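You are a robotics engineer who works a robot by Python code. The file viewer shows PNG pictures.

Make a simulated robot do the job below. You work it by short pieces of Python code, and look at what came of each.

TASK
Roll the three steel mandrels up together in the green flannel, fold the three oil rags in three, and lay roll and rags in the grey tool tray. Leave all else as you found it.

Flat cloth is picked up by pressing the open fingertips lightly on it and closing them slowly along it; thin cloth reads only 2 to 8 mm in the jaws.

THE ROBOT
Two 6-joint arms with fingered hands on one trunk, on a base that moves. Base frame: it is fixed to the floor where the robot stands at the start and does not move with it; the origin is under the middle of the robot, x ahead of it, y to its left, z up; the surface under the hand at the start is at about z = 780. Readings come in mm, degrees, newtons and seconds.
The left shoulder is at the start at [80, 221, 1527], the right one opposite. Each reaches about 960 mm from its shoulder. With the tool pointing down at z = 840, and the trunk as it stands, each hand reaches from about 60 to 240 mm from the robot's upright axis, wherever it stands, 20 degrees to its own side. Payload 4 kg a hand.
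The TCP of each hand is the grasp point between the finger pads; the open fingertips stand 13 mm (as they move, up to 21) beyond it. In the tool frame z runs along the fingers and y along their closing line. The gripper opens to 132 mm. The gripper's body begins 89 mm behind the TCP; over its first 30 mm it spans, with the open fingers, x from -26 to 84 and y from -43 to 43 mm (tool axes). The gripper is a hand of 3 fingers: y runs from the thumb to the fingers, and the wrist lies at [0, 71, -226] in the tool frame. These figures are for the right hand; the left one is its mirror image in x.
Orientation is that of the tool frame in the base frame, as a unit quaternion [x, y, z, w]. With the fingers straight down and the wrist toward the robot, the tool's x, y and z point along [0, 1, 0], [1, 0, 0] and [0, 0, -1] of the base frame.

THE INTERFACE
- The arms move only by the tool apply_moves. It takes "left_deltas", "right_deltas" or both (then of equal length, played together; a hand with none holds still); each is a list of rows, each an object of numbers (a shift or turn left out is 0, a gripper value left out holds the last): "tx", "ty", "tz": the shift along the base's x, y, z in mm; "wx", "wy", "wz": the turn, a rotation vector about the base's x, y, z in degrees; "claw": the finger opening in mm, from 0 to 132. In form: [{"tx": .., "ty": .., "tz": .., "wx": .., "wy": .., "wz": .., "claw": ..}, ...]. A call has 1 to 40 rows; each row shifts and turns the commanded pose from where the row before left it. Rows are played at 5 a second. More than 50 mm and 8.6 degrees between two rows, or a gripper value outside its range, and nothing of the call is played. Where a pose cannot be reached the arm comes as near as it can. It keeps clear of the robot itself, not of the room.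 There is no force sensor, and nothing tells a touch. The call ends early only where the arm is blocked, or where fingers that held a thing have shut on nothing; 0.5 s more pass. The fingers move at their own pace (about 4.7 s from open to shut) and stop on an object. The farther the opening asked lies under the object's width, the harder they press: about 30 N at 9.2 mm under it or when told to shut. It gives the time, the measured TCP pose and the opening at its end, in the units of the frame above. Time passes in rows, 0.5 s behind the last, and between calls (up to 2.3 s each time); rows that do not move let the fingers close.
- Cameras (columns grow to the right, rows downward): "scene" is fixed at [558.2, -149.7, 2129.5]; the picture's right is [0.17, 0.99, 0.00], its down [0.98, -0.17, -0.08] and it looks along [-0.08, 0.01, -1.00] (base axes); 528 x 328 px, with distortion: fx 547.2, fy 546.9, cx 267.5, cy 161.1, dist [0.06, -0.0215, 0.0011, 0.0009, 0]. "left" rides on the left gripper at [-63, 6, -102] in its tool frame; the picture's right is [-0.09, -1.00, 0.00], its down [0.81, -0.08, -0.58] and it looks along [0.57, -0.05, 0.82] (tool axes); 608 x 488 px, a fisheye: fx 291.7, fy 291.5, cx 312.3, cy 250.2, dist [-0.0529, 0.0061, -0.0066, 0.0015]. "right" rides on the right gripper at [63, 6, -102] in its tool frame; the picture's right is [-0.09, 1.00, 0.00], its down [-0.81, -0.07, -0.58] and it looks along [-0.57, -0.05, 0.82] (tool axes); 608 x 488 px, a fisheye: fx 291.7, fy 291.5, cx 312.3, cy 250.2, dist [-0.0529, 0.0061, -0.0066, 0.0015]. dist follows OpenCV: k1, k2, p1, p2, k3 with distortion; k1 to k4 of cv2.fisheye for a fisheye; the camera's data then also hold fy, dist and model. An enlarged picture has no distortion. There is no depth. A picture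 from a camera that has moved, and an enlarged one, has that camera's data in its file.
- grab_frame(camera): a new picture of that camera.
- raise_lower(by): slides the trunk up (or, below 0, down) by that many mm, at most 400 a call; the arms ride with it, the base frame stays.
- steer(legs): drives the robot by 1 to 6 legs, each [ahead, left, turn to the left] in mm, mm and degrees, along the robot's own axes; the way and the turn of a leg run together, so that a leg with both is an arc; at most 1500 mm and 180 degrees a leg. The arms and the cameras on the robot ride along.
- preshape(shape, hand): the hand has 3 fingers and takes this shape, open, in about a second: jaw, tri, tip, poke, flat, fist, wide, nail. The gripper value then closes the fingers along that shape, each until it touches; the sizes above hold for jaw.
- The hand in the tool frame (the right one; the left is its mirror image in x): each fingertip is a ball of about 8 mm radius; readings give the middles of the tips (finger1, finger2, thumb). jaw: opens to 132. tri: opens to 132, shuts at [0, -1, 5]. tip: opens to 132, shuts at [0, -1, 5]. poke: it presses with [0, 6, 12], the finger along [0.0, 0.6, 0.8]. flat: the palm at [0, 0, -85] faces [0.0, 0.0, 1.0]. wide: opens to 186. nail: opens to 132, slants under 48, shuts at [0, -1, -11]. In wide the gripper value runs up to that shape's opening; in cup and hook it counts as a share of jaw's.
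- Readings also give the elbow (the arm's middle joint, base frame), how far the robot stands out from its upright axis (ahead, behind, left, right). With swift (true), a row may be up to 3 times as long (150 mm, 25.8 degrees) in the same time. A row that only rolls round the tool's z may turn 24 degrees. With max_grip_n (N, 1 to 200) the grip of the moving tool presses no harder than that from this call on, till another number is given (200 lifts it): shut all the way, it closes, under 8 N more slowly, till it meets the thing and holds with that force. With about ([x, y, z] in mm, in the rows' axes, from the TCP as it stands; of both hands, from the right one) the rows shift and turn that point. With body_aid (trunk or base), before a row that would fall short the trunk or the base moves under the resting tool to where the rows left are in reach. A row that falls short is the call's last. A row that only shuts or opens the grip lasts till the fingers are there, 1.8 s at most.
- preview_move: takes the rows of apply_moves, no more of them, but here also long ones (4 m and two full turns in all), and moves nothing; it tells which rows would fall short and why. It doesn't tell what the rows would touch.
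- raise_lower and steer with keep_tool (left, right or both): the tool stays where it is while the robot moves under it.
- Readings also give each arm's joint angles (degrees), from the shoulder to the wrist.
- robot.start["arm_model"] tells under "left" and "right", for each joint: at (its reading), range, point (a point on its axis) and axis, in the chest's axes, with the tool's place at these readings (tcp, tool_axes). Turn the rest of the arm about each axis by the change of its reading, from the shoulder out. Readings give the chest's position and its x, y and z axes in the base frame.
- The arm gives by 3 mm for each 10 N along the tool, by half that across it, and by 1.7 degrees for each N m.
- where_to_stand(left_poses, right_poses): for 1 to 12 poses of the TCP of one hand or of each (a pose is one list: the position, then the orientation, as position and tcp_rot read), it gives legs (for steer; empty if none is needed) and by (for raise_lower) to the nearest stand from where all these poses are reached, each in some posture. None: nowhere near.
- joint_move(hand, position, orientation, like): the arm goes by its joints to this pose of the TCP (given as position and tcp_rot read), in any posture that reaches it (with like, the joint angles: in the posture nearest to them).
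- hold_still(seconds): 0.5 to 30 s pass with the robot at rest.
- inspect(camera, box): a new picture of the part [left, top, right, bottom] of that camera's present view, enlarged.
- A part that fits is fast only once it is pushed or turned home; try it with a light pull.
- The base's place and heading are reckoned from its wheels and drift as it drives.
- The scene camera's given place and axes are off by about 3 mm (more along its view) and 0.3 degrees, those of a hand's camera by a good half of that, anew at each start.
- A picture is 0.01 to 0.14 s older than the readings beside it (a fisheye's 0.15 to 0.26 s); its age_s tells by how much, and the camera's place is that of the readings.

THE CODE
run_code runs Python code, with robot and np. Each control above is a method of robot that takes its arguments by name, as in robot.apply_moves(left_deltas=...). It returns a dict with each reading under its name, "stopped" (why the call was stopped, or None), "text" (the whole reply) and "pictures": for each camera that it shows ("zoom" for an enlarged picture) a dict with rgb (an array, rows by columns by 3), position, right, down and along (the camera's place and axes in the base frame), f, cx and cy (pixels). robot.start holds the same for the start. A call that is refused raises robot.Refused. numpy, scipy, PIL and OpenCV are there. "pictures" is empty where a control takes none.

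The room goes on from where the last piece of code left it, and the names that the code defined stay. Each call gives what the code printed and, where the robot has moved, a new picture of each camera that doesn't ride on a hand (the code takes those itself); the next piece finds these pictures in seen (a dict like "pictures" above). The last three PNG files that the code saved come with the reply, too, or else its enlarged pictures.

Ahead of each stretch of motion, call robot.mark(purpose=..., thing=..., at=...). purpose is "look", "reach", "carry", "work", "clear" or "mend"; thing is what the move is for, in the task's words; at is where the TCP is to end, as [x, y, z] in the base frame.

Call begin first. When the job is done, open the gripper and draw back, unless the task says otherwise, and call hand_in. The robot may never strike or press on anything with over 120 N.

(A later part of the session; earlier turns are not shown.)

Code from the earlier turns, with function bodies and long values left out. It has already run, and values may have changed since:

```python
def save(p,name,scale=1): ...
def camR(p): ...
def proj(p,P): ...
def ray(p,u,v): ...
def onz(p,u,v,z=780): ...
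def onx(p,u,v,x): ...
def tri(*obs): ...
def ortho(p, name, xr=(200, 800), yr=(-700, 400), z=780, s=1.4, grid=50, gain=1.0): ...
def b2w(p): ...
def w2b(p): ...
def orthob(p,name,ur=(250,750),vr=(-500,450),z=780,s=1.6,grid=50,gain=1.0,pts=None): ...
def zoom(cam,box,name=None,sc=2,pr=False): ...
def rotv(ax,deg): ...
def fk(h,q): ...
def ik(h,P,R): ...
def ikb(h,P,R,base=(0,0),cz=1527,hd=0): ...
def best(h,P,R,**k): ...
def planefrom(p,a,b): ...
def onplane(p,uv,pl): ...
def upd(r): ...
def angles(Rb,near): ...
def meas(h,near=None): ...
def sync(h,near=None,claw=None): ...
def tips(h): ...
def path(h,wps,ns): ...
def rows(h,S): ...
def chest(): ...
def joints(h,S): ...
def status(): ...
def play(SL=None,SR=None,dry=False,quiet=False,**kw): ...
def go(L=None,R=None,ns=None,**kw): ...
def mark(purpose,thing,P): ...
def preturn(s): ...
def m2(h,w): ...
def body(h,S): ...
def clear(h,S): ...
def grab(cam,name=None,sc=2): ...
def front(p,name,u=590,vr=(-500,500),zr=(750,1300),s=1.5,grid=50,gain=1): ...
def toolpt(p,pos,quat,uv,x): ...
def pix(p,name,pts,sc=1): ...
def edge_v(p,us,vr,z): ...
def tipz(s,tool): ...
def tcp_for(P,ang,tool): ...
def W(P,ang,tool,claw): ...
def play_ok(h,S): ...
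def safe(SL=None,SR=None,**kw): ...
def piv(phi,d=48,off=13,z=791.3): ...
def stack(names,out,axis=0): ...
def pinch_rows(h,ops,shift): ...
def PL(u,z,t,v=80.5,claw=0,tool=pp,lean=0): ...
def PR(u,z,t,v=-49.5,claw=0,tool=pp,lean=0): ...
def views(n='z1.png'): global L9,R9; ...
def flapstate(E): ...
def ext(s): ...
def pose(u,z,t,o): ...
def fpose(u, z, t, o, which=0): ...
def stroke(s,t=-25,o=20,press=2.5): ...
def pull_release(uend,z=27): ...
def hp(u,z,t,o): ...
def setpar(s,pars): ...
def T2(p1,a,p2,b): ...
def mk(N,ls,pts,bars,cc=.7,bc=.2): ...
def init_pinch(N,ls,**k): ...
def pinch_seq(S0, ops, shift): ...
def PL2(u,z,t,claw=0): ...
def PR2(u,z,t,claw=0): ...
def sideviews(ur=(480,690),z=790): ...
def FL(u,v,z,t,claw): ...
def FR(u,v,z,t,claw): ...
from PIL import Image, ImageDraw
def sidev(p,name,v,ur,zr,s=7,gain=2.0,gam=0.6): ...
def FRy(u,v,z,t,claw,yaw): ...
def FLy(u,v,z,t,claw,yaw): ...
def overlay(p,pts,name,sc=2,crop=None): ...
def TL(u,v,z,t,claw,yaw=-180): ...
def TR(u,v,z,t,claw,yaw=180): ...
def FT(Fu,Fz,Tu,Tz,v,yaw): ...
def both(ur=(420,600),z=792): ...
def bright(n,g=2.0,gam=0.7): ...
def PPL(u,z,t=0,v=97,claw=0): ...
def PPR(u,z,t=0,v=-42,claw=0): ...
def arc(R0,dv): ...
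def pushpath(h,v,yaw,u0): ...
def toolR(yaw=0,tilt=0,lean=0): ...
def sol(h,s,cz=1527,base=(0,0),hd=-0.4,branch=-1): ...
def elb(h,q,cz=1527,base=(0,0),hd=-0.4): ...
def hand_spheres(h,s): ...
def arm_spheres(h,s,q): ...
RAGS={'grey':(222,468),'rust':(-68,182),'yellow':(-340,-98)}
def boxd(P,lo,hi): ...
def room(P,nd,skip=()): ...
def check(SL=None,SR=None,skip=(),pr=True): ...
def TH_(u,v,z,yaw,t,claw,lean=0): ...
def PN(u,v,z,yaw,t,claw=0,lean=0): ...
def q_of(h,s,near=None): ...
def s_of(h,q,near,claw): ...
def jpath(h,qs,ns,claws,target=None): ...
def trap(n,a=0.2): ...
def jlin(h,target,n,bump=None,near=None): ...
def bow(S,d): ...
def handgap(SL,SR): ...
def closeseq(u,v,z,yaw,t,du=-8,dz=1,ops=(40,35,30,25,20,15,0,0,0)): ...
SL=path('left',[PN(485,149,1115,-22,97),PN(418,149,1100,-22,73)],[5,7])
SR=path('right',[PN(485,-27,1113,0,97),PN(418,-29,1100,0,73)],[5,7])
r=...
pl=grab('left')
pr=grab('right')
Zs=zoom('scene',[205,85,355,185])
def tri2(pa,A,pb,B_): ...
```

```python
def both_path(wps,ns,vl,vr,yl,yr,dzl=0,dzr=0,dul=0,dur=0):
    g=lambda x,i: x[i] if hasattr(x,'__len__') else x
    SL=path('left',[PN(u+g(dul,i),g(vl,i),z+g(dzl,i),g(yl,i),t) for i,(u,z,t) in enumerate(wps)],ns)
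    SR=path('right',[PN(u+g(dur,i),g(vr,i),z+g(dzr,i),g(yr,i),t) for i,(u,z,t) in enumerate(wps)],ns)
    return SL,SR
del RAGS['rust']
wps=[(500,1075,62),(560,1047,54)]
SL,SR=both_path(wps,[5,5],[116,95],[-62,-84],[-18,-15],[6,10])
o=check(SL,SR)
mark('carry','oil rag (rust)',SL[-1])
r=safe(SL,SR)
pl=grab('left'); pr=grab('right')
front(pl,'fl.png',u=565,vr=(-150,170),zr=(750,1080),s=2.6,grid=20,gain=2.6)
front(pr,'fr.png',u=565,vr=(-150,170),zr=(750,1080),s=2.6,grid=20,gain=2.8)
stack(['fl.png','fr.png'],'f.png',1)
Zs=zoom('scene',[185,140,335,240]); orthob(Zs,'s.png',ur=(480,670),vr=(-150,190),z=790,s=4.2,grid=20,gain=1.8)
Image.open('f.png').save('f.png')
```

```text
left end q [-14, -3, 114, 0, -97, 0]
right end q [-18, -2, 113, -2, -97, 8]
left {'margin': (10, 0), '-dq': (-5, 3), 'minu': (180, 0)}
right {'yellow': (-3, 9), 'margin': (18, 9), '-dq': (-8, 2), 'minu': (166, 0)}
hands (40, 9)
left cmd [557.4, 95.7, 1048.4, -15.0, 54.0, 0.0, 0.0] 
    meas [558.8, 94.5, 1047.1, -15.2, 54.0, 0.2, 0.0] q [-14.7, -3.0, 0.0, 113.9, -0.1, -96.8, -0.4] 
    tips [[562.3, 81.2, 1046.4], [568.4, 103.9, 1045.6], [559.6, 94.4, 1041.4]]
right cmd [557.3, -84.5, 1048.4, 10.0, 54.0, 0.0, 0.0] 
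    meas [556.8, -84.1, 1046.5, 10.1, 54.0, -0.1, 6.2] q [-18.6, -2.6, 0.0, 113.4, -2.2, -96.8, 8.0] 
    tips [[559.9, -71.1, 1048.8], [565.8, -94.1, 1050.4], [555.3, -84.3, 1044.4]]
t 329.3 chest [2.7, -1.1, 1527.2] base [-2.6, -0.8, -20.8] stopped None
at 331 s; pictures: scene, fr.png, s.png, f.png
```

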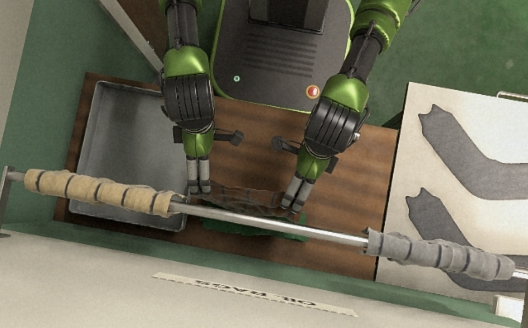

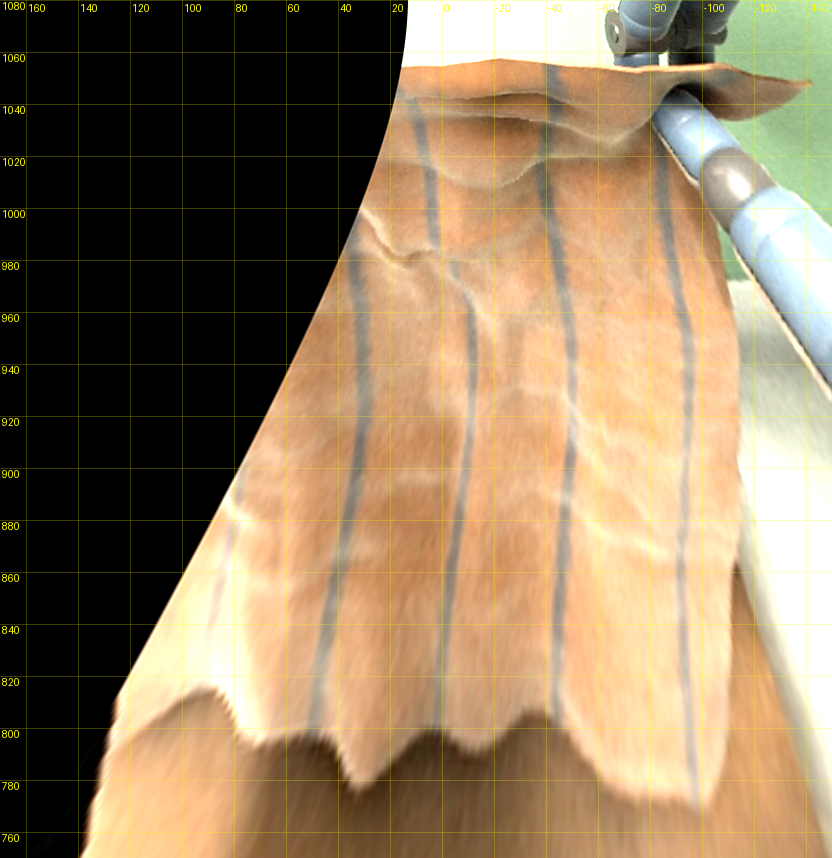

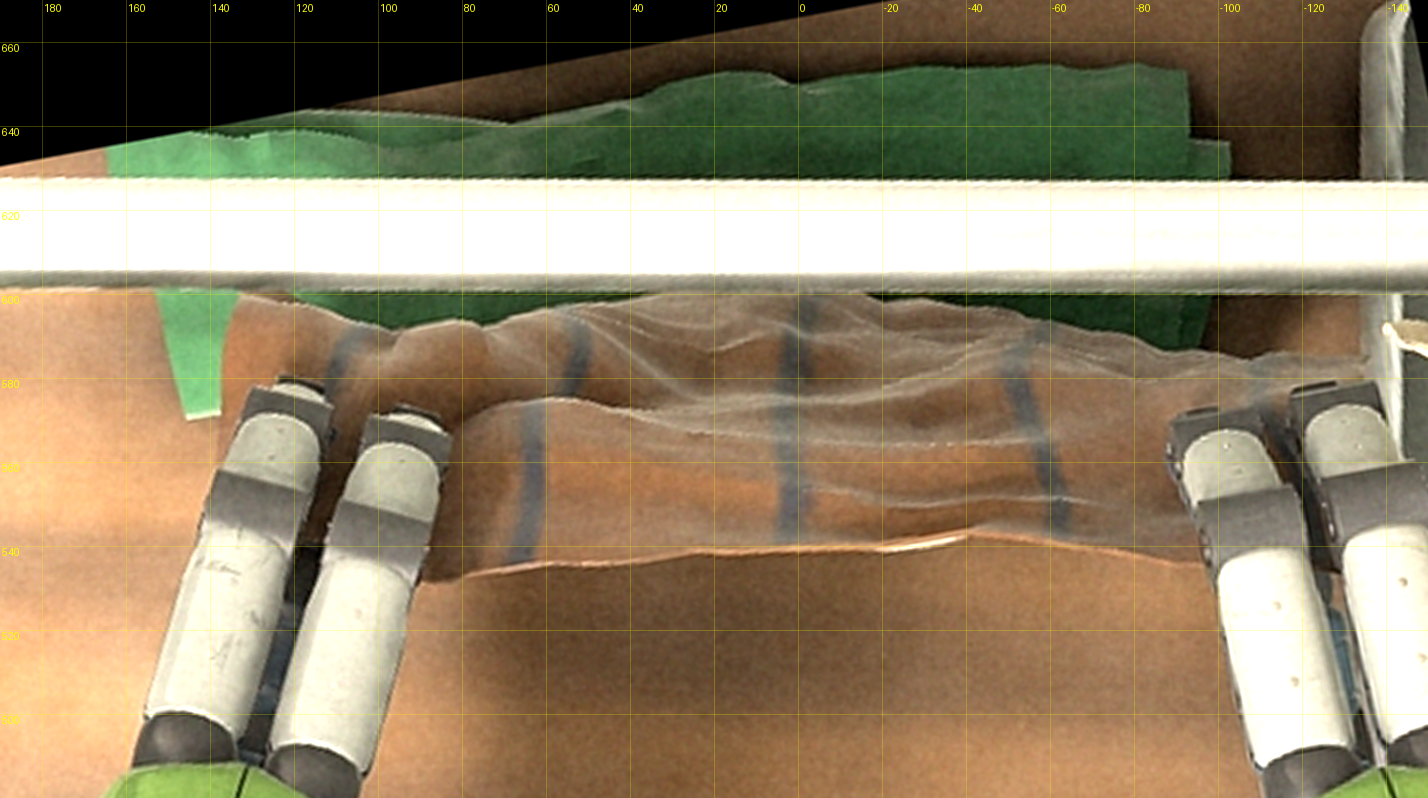

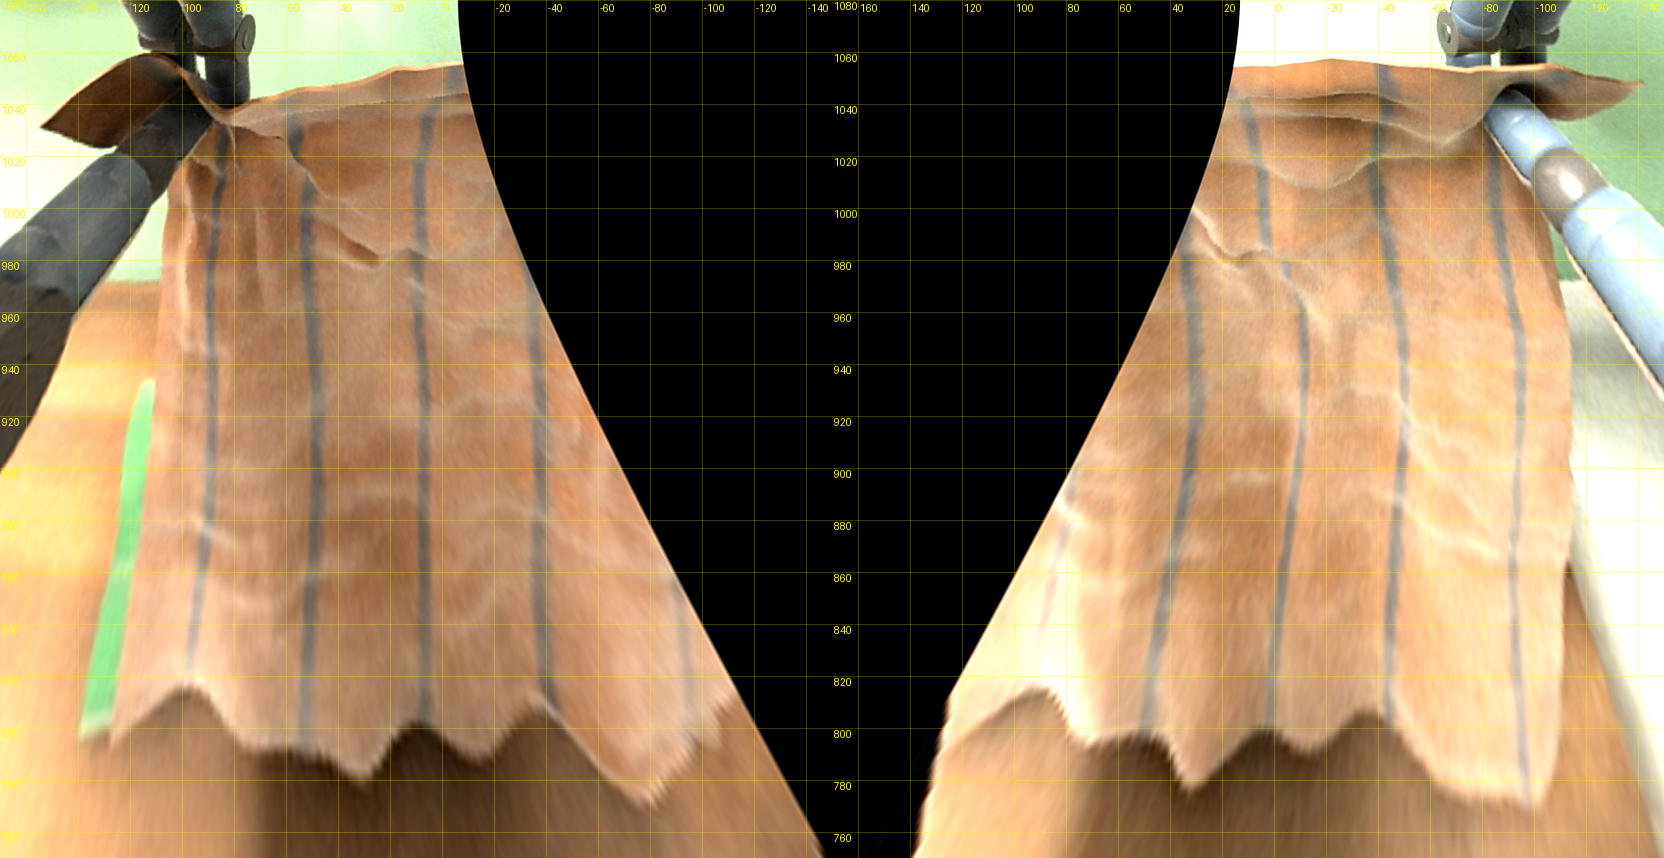

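```python
wps=[(537,1035,52),(508,1015,50),(443,960,45)]
SL,SR=both_path(wps,[3,3,7],95,-84,-15,10)
o=check(SL,SR)
mark('work','oil rag (rust)',SL[-1])
r=safe(SL,SR)
def top(ur=(400,620),vr=(-150,170),z=785,box=None,gain=1.8,name='s.png',s=4.2):
    ps=grab('scene'); c=proj(ps,b2w(np.array([[u,v,z] for u in ur for v in vr],float)))
    lo=c.min(0); hi=c.max(0); box=[int(max(0,lo[0])),int(max(0,lo[1])),int(min(528,hi[0]+1)),int(min(328,hi[1]+1))]
    Zs=zoom('scene',box); orthob(Zs,name,ur=ur,vr=vr,z=z,s=s,grid=20,gain=gain); return Zs
Zs=top(); pl=grab('left','l.png',1.5); pr=grab('right','r.png',1.5); bright('l.png',1.6,0.8); bright('r.png',1.8,0.8); stack(['l.png','r.png'],'lr.png',1); Image.open('s.png').save('s.png')
```

```text
left end q [-21, -17, 115, 0, -94, 6]
right end q [-25, -16, 115, -1, -94, 15]
left {'margin': (17, 1), '-dq': (-1, 10), 'minu': (273, 12)}
right {'yellow': (0, 0), 'margin': (17, 2), '-dq': (-1, 10), 'minu': (271, 12)}
hands (35, 12)
left cmd [440.6, 95.6, 961.8, -15.0, 45.0, 0.0, 0.0] 
    meas [442.7, 94.9, 960.3, -14.9, 45.1, 0.1, 0.0] q [-20.9, -16.6, 0.0, 115.1, -0.7, -93.4, 6.0] 
    tips [[446.1, 81.7, 958.6], [452.0, 104.4, 957.8], [442.7, 95.0, 954.6]]
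right cmd [440.6, -84.4, 961.8, 10.0, 45.0, 0.0, 0.0] 
    meas [440.3, -84.4, 959.8, 10.0, 45.0, -0.2, 6.2] q [-25.2, -15.9, 0.0, 114.4, -1.5, -93.7, 15.0] 
    tips [[443.7, -71.4, 961.2], [449.8, -94.3, 962.6], [437.2, -84.7, 958.7]]
t 333.6 chest [1.3, -0.5, 1527.2] base [-2.6, -0.8, -20.8] stopped None
at 334 s; pictures: scene, r.png, lr.png, s.png
```

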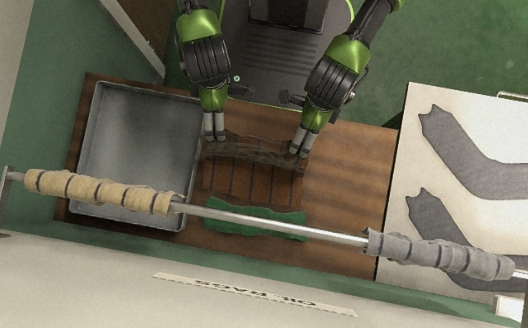

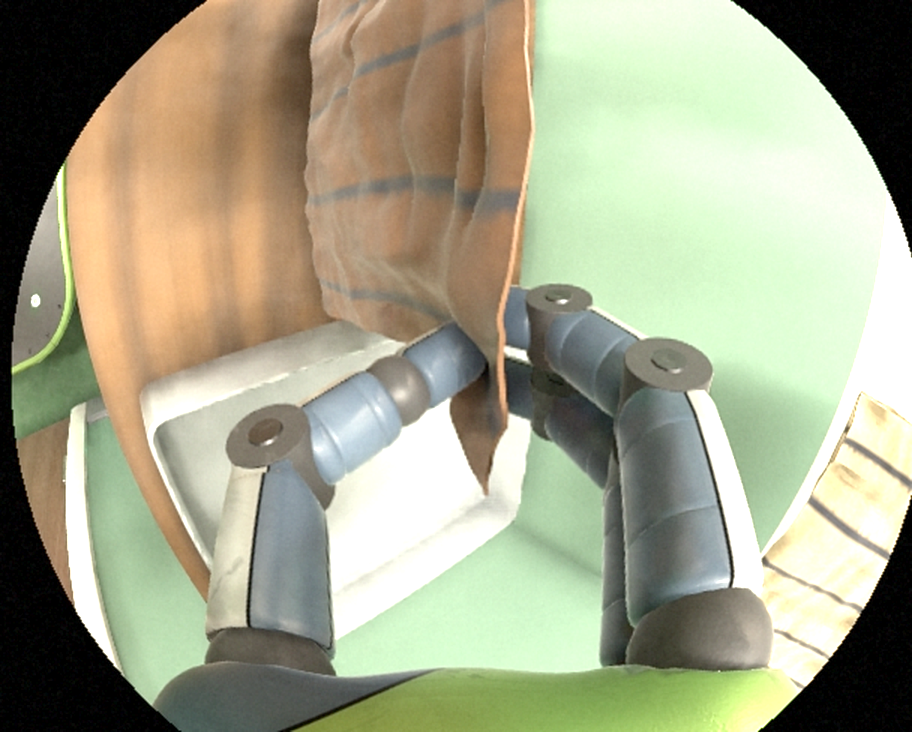

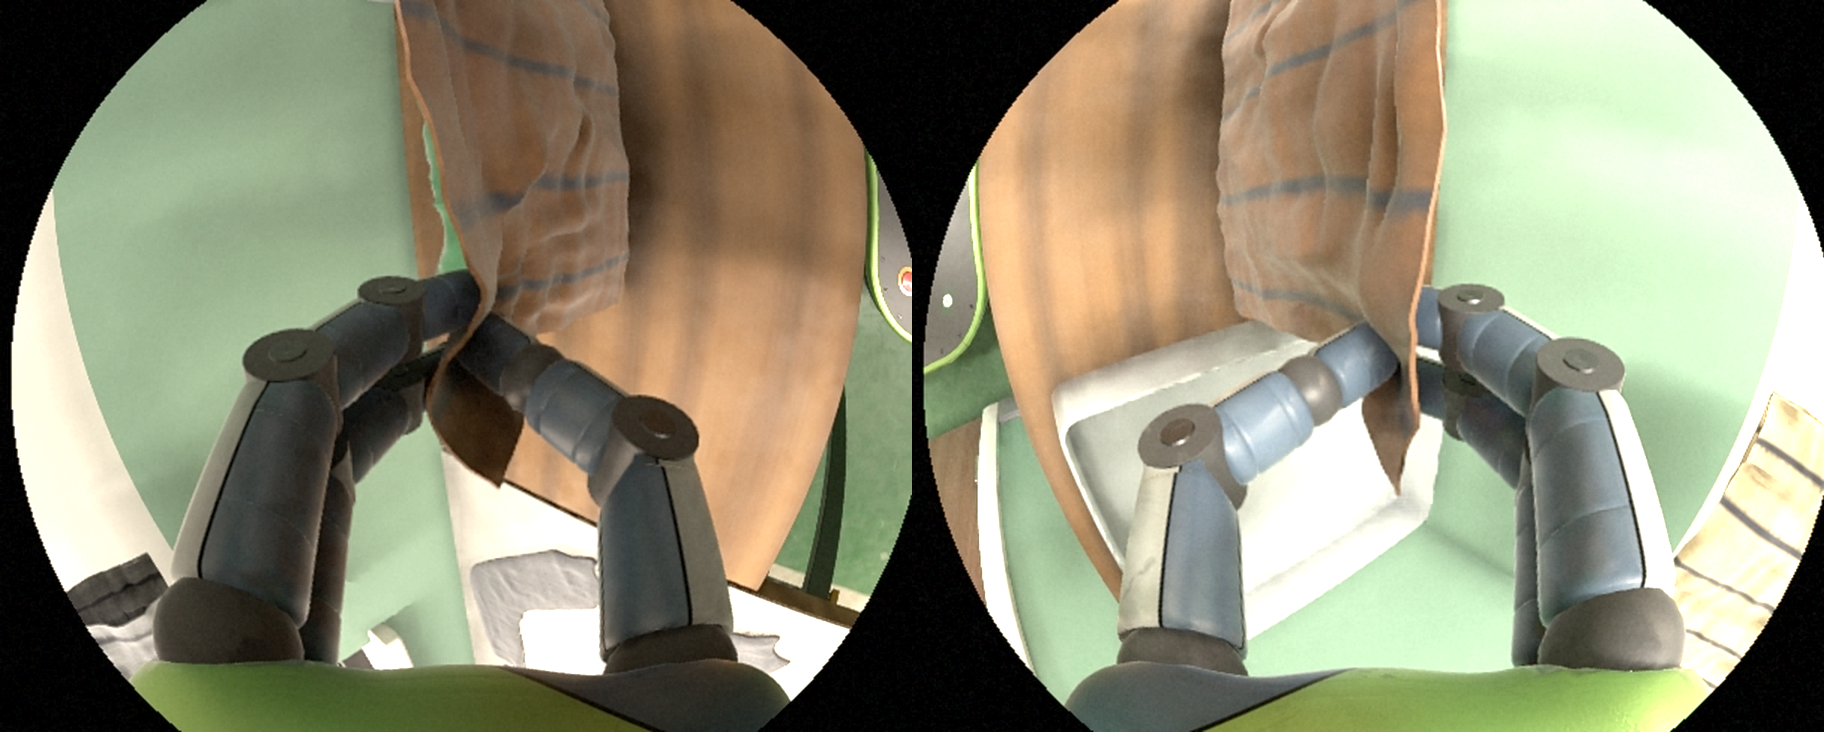

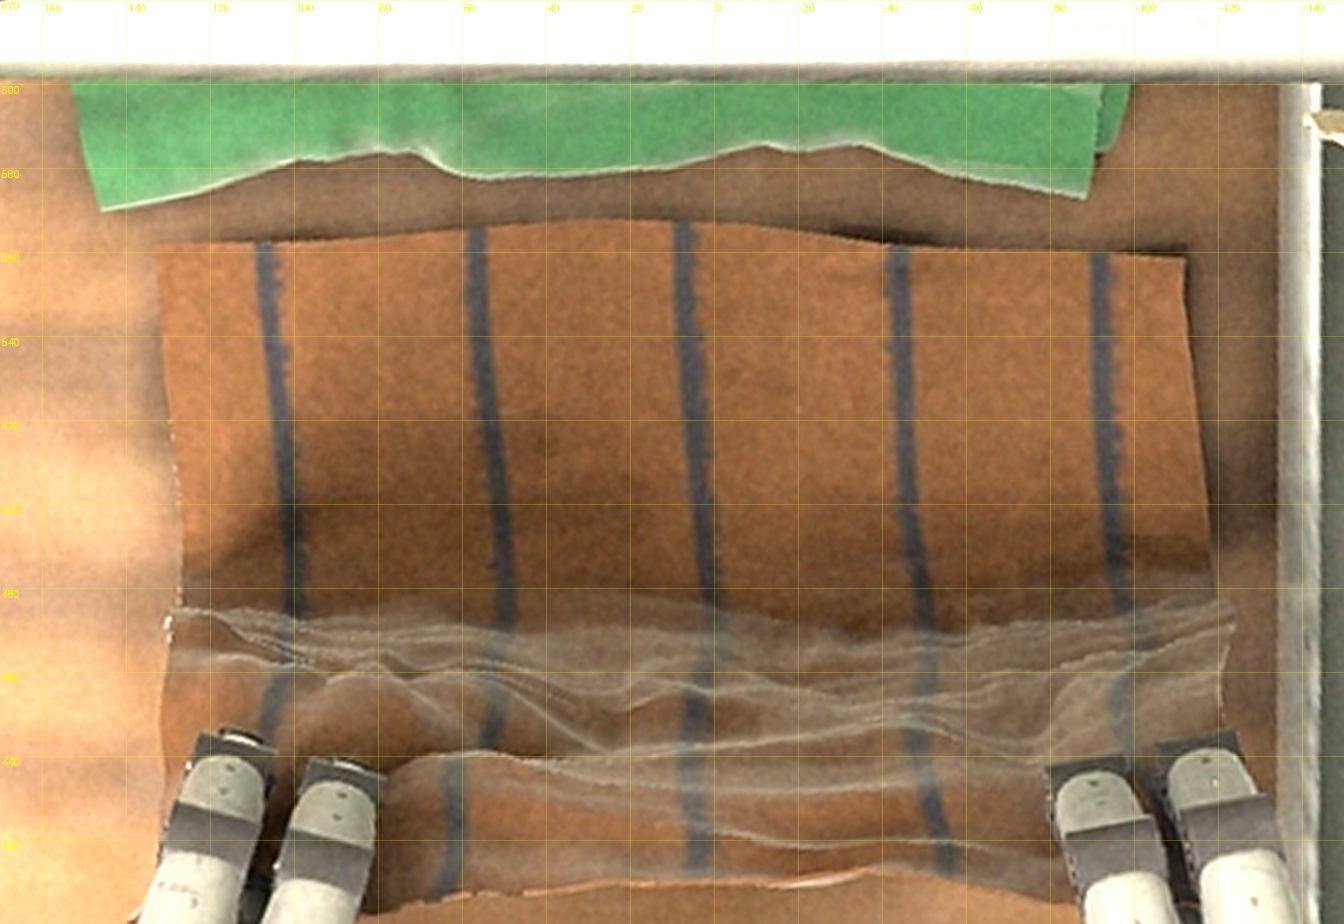

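```python
wps=[(455,946,44),(540,870,36),(551,862,34)]
SL,SR=both_path(wps,[2,8,2],95,-84,-15,10)
o=check(SL,SR)
mark('work','oil rag (rust)',SL[-1])
r=safe(SL,SR)
Zs=top(); pl=grab('left'); pr=grab('right')
orthob(pl,'ol.png',ur=(420,600),vr=(-140,150),z=786,s=3.6,grid=20,gain=2.0)
orthob(pr,'or.png',ur=(420,600),vr=(-140,150),z=786,s=3.6,grid=20,gain=2.2)
stack(['ol.png','or.png'],'o.png',0); Image.open('s.png').save('s.png'); print(np.round(w2b(pl['position'])),np.round(w2b(pr['position'])))
```

```text
left end q [-15, 7, 78, 0, -91, 0]
right end q [-17, 7, 77, 1, -91, 7]
left {'margin': (22, 1), '-dq': (-4, 7), 'minu': (278, 0)}
right {'tray': (31, 11), 'yellow': (29, 11), 'margin': (21, 0), '-dq': (-4, 7), 'minu': (276, 0)}
hands (27, 11)
left cmd [549.0, 95.5, 864.2, -15.0, 34.0, 0.0, 0.0] 
    meas [550.0, 94.6, 862.9, -15.1, 34.1, -0.0, 0.0] q [-15.0, 6.3, 0.0, 78.5, 0.0, -90.7, 0.0] 
    tips [[552.9, 81.5, 860.0], [559.5, 104.7, 858.5], [549.0, 94.9, 857.3]]
right cmd [548.9, -84.4, 864.2, 10.0, 34.0, 0.0, 0.0] 
    meas [548.5, -84.0, 862.0, 10.0, 33.9, -0.1, 6.2] q [-17.5, 6.9, 0.0, 77.7, 0.6, -90.6, 7.4] 
    tips [[552.0, -71.0, 862.4], [558.3, -93.8, 863.3], [545.2, -84.4, 861.5]]
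t 336.8 chest [2.9, -1.0, 1527.2] base [-2.6, -0.8, -20.8] stopped None
[484.  48. 951.] [485. -31. 949.]
at 337 s; pictures: scene, or.png, o.png, s.png
```

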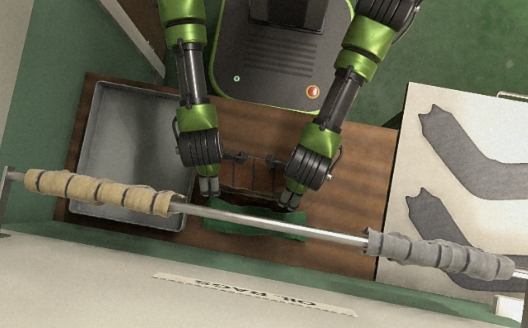

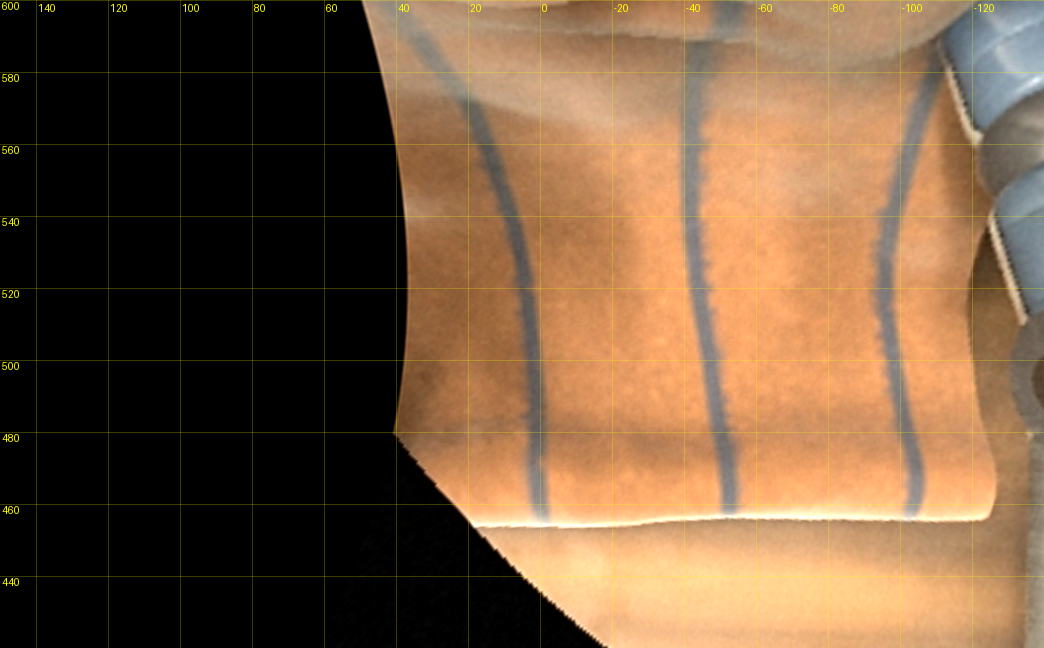

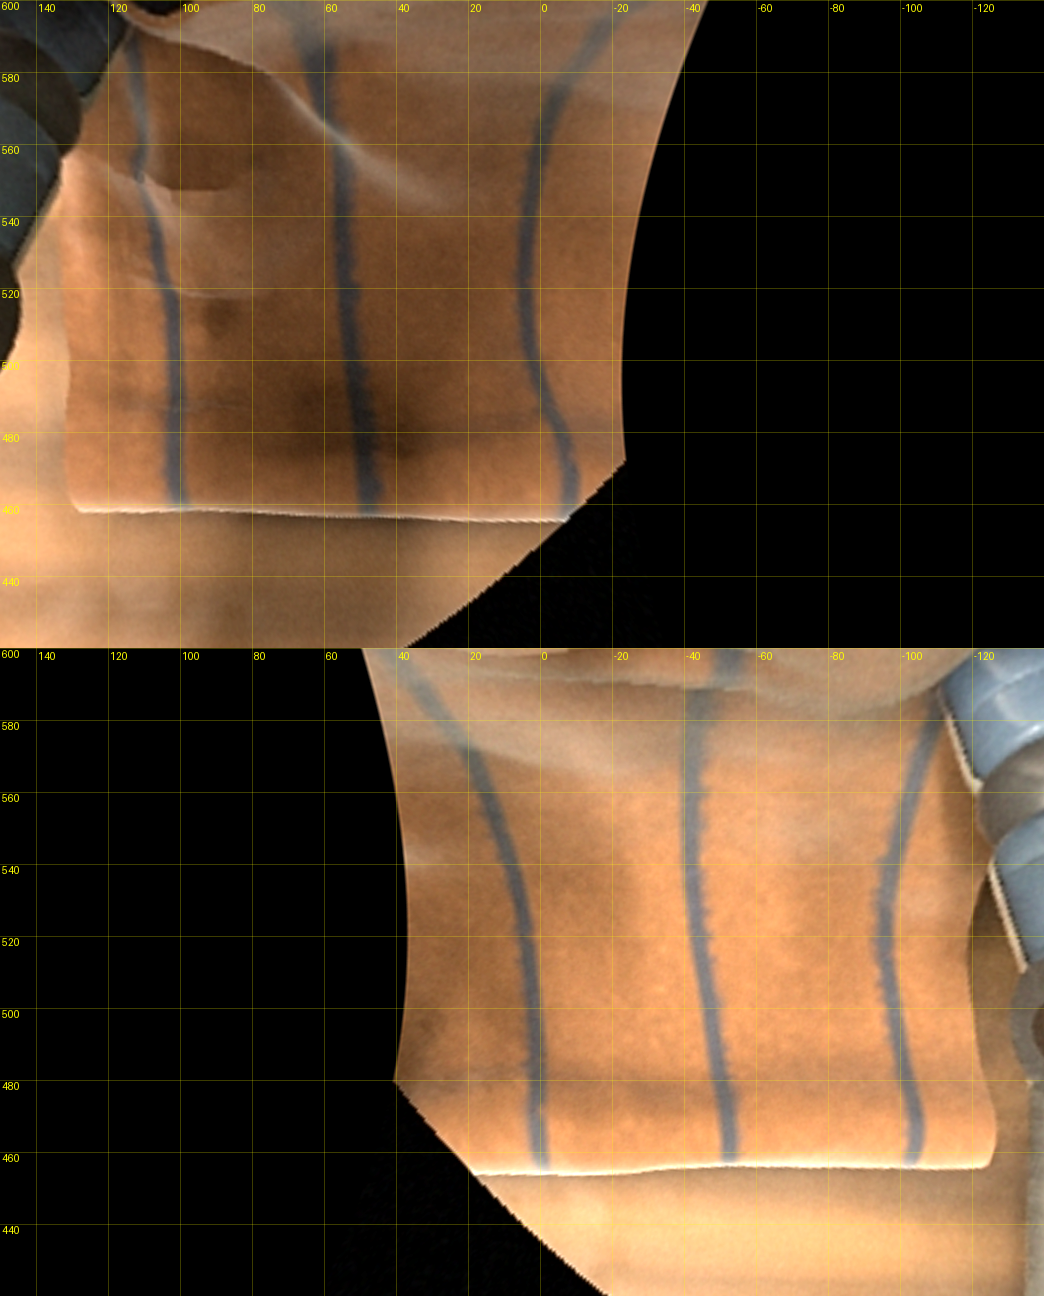

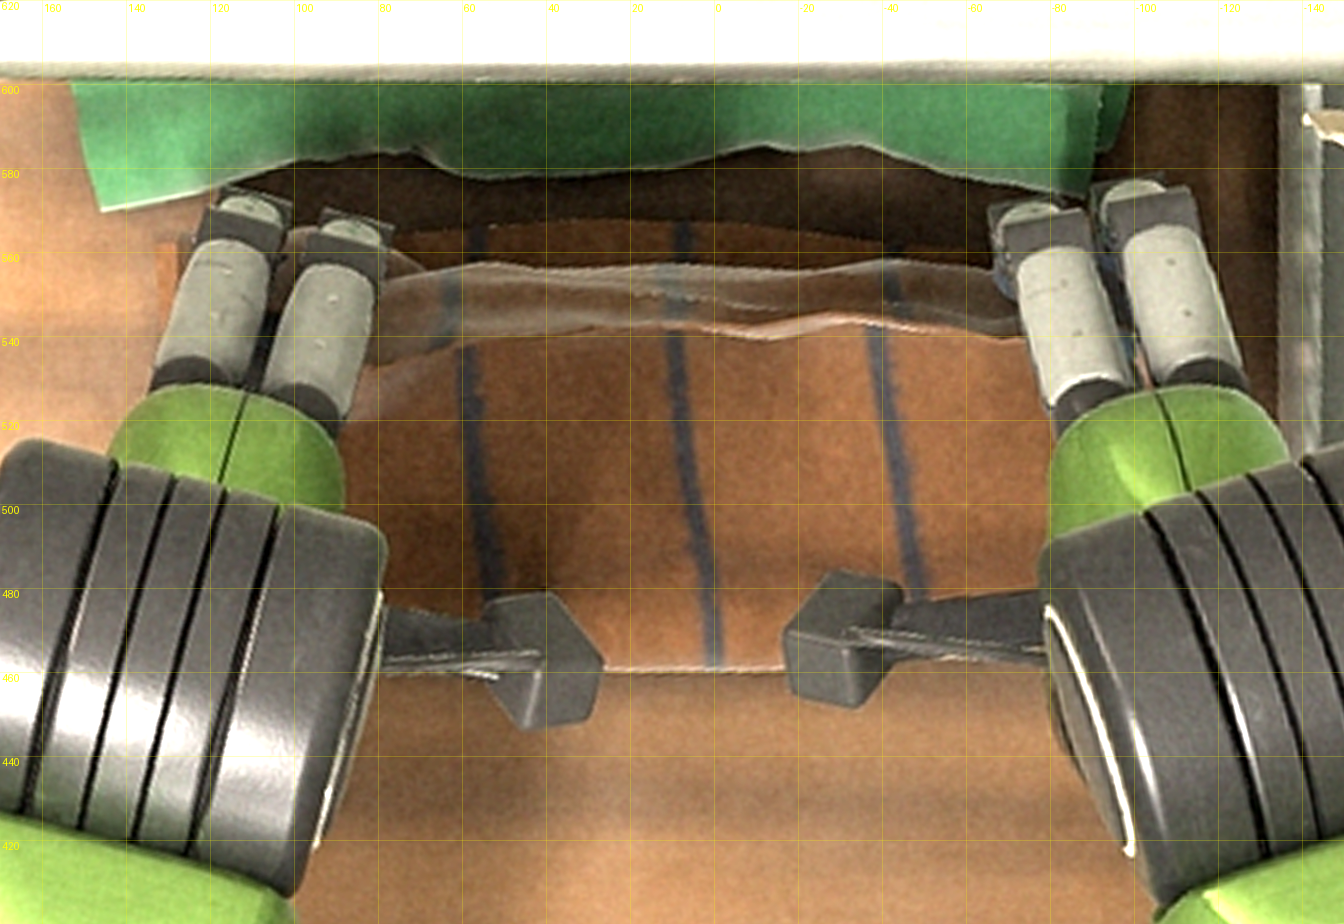

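```python
SL,SR=both_path([(561,879,34)],[4],95,-84,-15,10)
mark('work','oil rag (rust)',SL[-1])
r=safe(SL,SR,quiet=True)
def hands_top(ur=(420,600),vr=(-140,150),z=790,gl=2.0,gr=2.2,s=3.6):
    pl=grab('left'); pr=grab('right'); vm=(vr[0]+vr[1])/2
    orthob(pl,'ol.png',ur=ur,vr=(vm-20,vr[1]),z=z,s=s,grid=20,gain=gl)
    orthob(pr,'or.png',ur=ur,vr=(vr[0],vm+20),z=z,s=s,grid=20,gain=gr)
    stack(['ol.png','or.png'],'o.png',1); return pl,pr
Zs=top(); pl,pr=hands_top(); Image.open('s.png').save('s.png')
```

```text
at 338 s; pictures: scene, or.png, o.png, s.png
```

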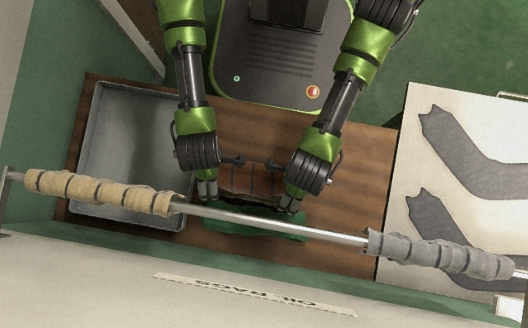

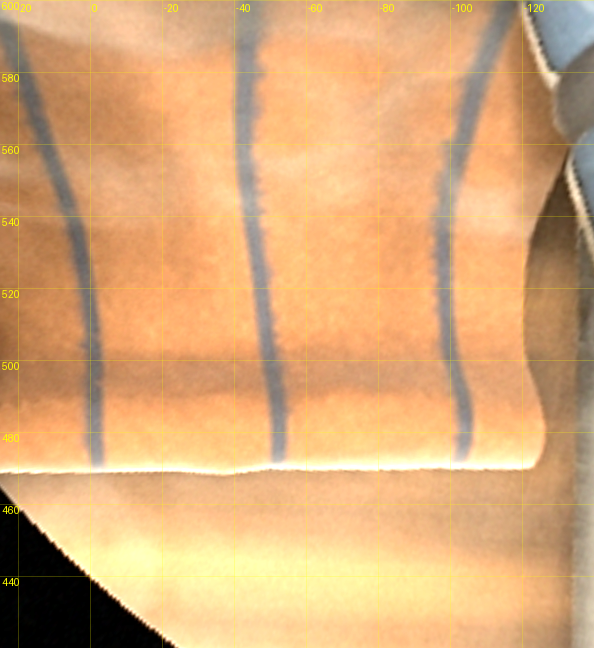

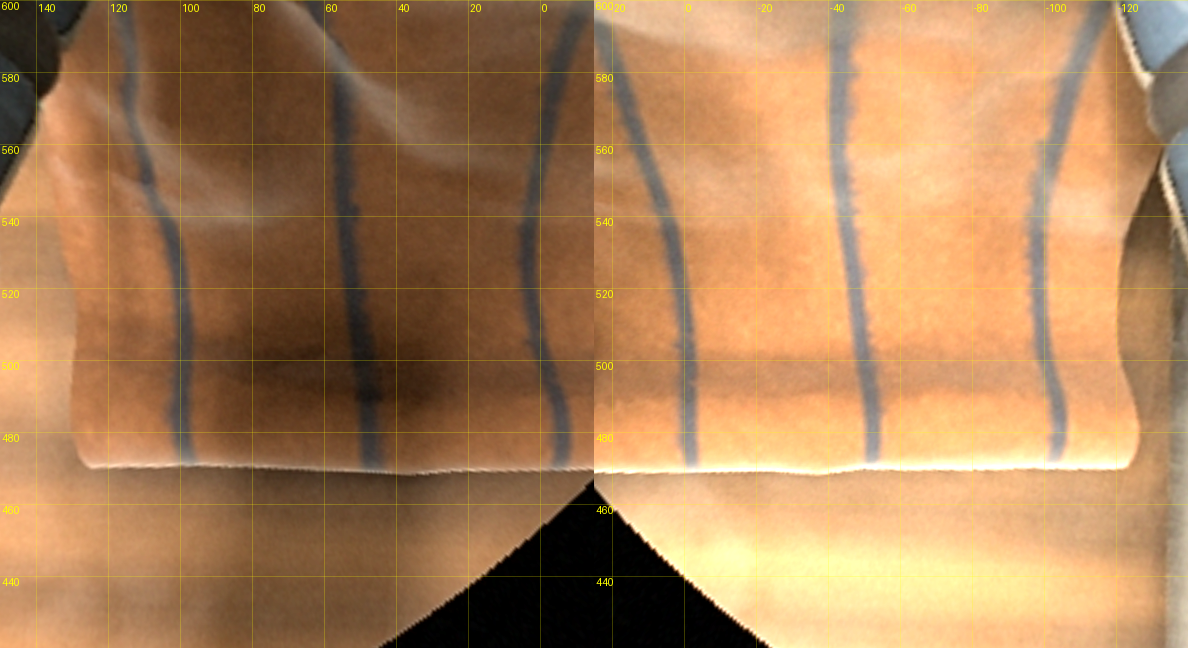

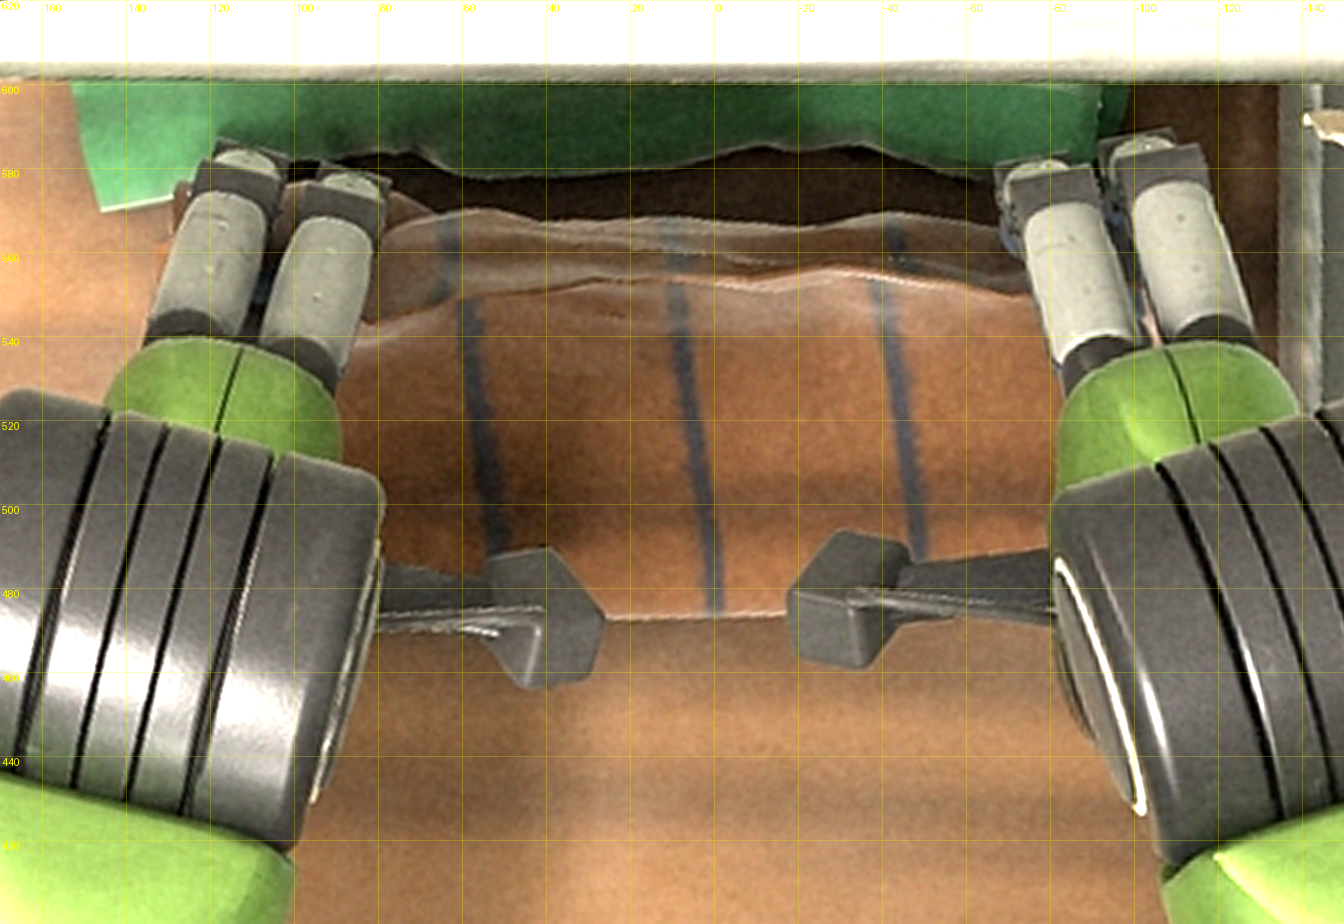

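```python
SL,SR=both_path([(553,862,33),(520,826,30),(502,810,28)],[2,4,4],95,-84,-12,8)
o=check(SL,SR)
mark('work','oil rag (rust)',SL[-1])
r=safe(SL,SR)
Zs=top(); pl,pr=hands_top(z=792); Image.open('s.png').save('s.png')
```

```text
left end q [-17, 5, 73, 1, -89, 5]
right end q [-19, 5, 72, 2, -89, 11]
left {'tips': (15, 9), 'margin': (22, 0), '-dq': (-2, 0), 'minu': (396, 9)}
right {'tips': (15, 9), 'tray': (23, 9), 'yellow': (20, 0), 'margin': (22, 0), '-dq': (-2, 1), 'minu': (395, 9)}
hands (18, 9)
left cmd [500.2, 95.4, 812.4, -12.0, 28.0, 0.0, 0.0] 
    meas [502.1, 94.7, 810.6, -12.1, 28.0, -0.2, 0.0] q [-17.1, 4.9, 0.0, 72.3, 1.2, -89.0, 5.0] 
    tips [[505.3, 81.8, 807.1], [509.6, 105.2, 806.8], [500.4, 95.1, 805.1]]
right cmd [500.2, -84.3, 812.4, 8.0, 28.0, 0.0, 0.0] 
    meas [499.8, -83.3, 810.2, 7.8, 28.0, -0.2, 6.2] q [-19.5, 5.3, 0.0, 71.7, 2.2, -88.7, 11.3] 
    tips [[503.9, -70.4, 809.9], [509.3, -93.5, 810.7], [496.5, -83.6, 810.0]]
t 340.5 chest [3.0, -1.1, 1527.2] base [-2.6, -0.8, -20.8] stopped None
at 341 s; pictures: scene, or.png, o.png, s.png
```

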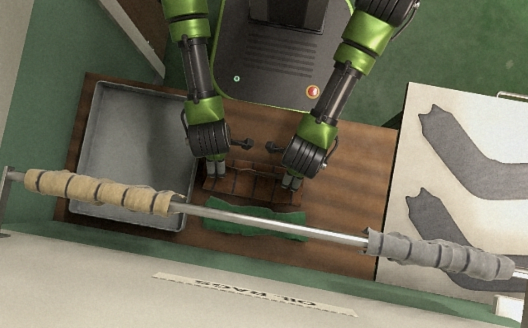

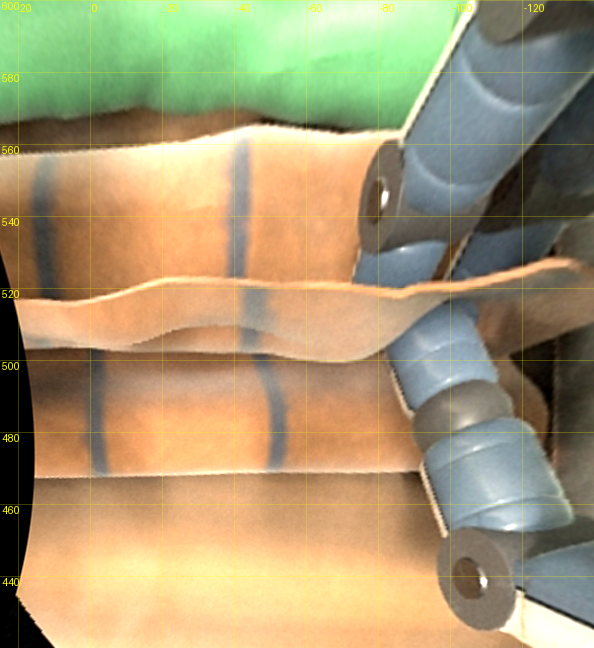

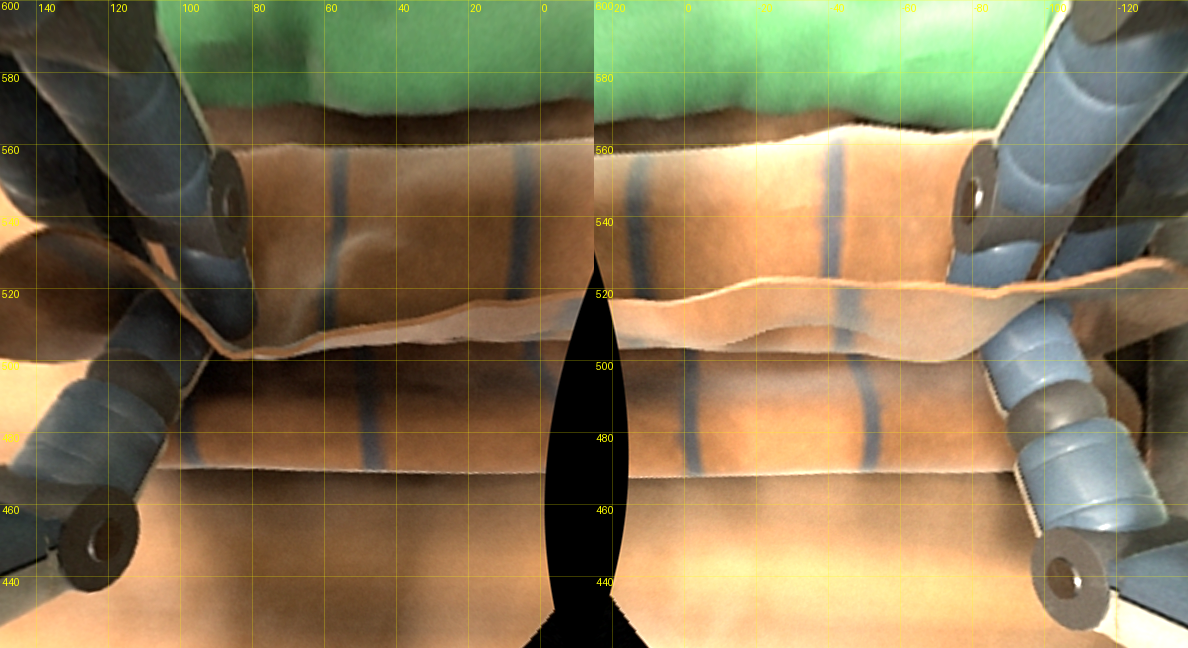

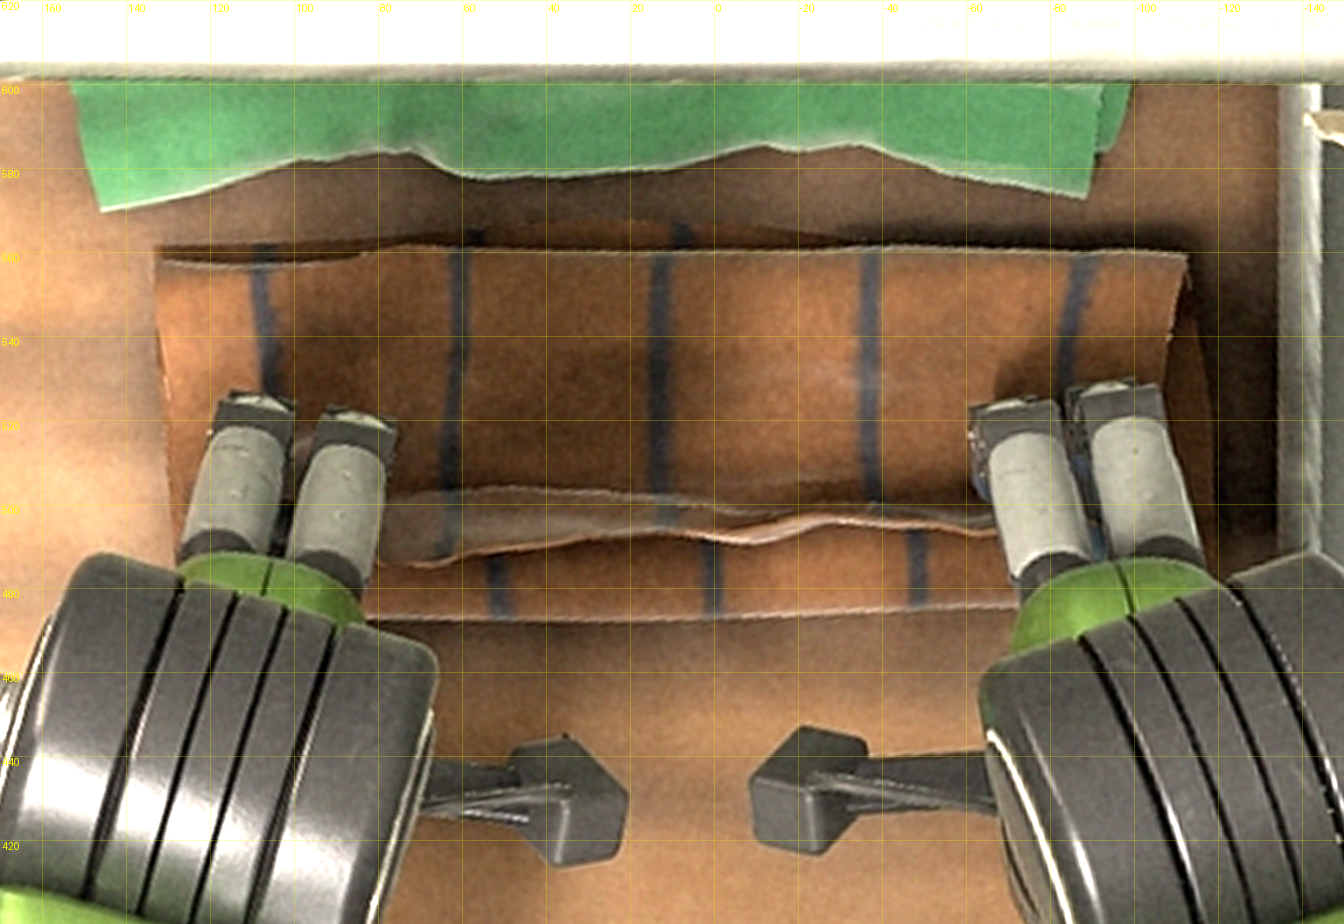

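```python
def rel_seq(uT,v,zT,yaw,t0=28,t1=22):
    ops=[12,17,22,27,27]; du=[-4,-12,-22,-32,-40]
    return np.array([TH_(uT+d,v,zT,yaw,t0+(t1-t0)*(i+1)/5,o) for i,(o,d) in enumerate(zip(ops,du))])
SL=rel_seq(495,96.5,807.5,-12); SR=rel_seq(495,-85,808,8)
o=check(SL,SR)
mark('clear','oil rag (rust)',SL[-1])
r=safe(SL,SR)
Zs=top(); pl,pr=hands_top(z=792); Image.open('s.png').save('s.png')
```

```text
left end q [-18, 4, 75, 2, -97, 6]
right end q [-20, 5, 74, 4, -97, 12]
left {'tips': (18, 4), 'margin': (18, 4), '-dq': (-2, 0), 'minu': (388, 4)}
right {'tips': (18, 0), 'tray': (23, 0), 'yellow': (49, 0), 'margin': (18, 4), '-dq': (-2, 0), 'minu': (387, 4)}
hands (9, 4)
left cmd [473.5, 92.6, 819.5, -12.0, 22.0, 0.0, 27.0] 
    meas [474.9, 91.9, 817.5, -12.0, 21.9, 0.1, 26.7] q [-18.4, 4.4, 0.0, 74.7, 1.9, -97.0, 6.4] 
    tips [[493.5, 76.2, 820.5], [498.2, 98.9, 819.9], [455.7, 95.7, 805.6]]
right cmd [473.7, -82.4, 820.0, 8.0, 22.0, 0.0, 27.0] 
    meas [473.2, -82.4, 817.1, 7.9, 22.2, -0.0, 27.0] q [-20.1, 4.6, 0.0, 74.4, 3.7, -96.2, 12.0] 
    tips [[493.0, -66.4, 820.6], [496.7, -91.1, 820.9], [453.4, -84.9, 804.9]]
t 342.1 chest [2.6, -1.0, 1527.2] base [-2.6, -0.8, -20.8] stopped None
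at 342 s; pictures: scene, or.png, o.png, s.png
```

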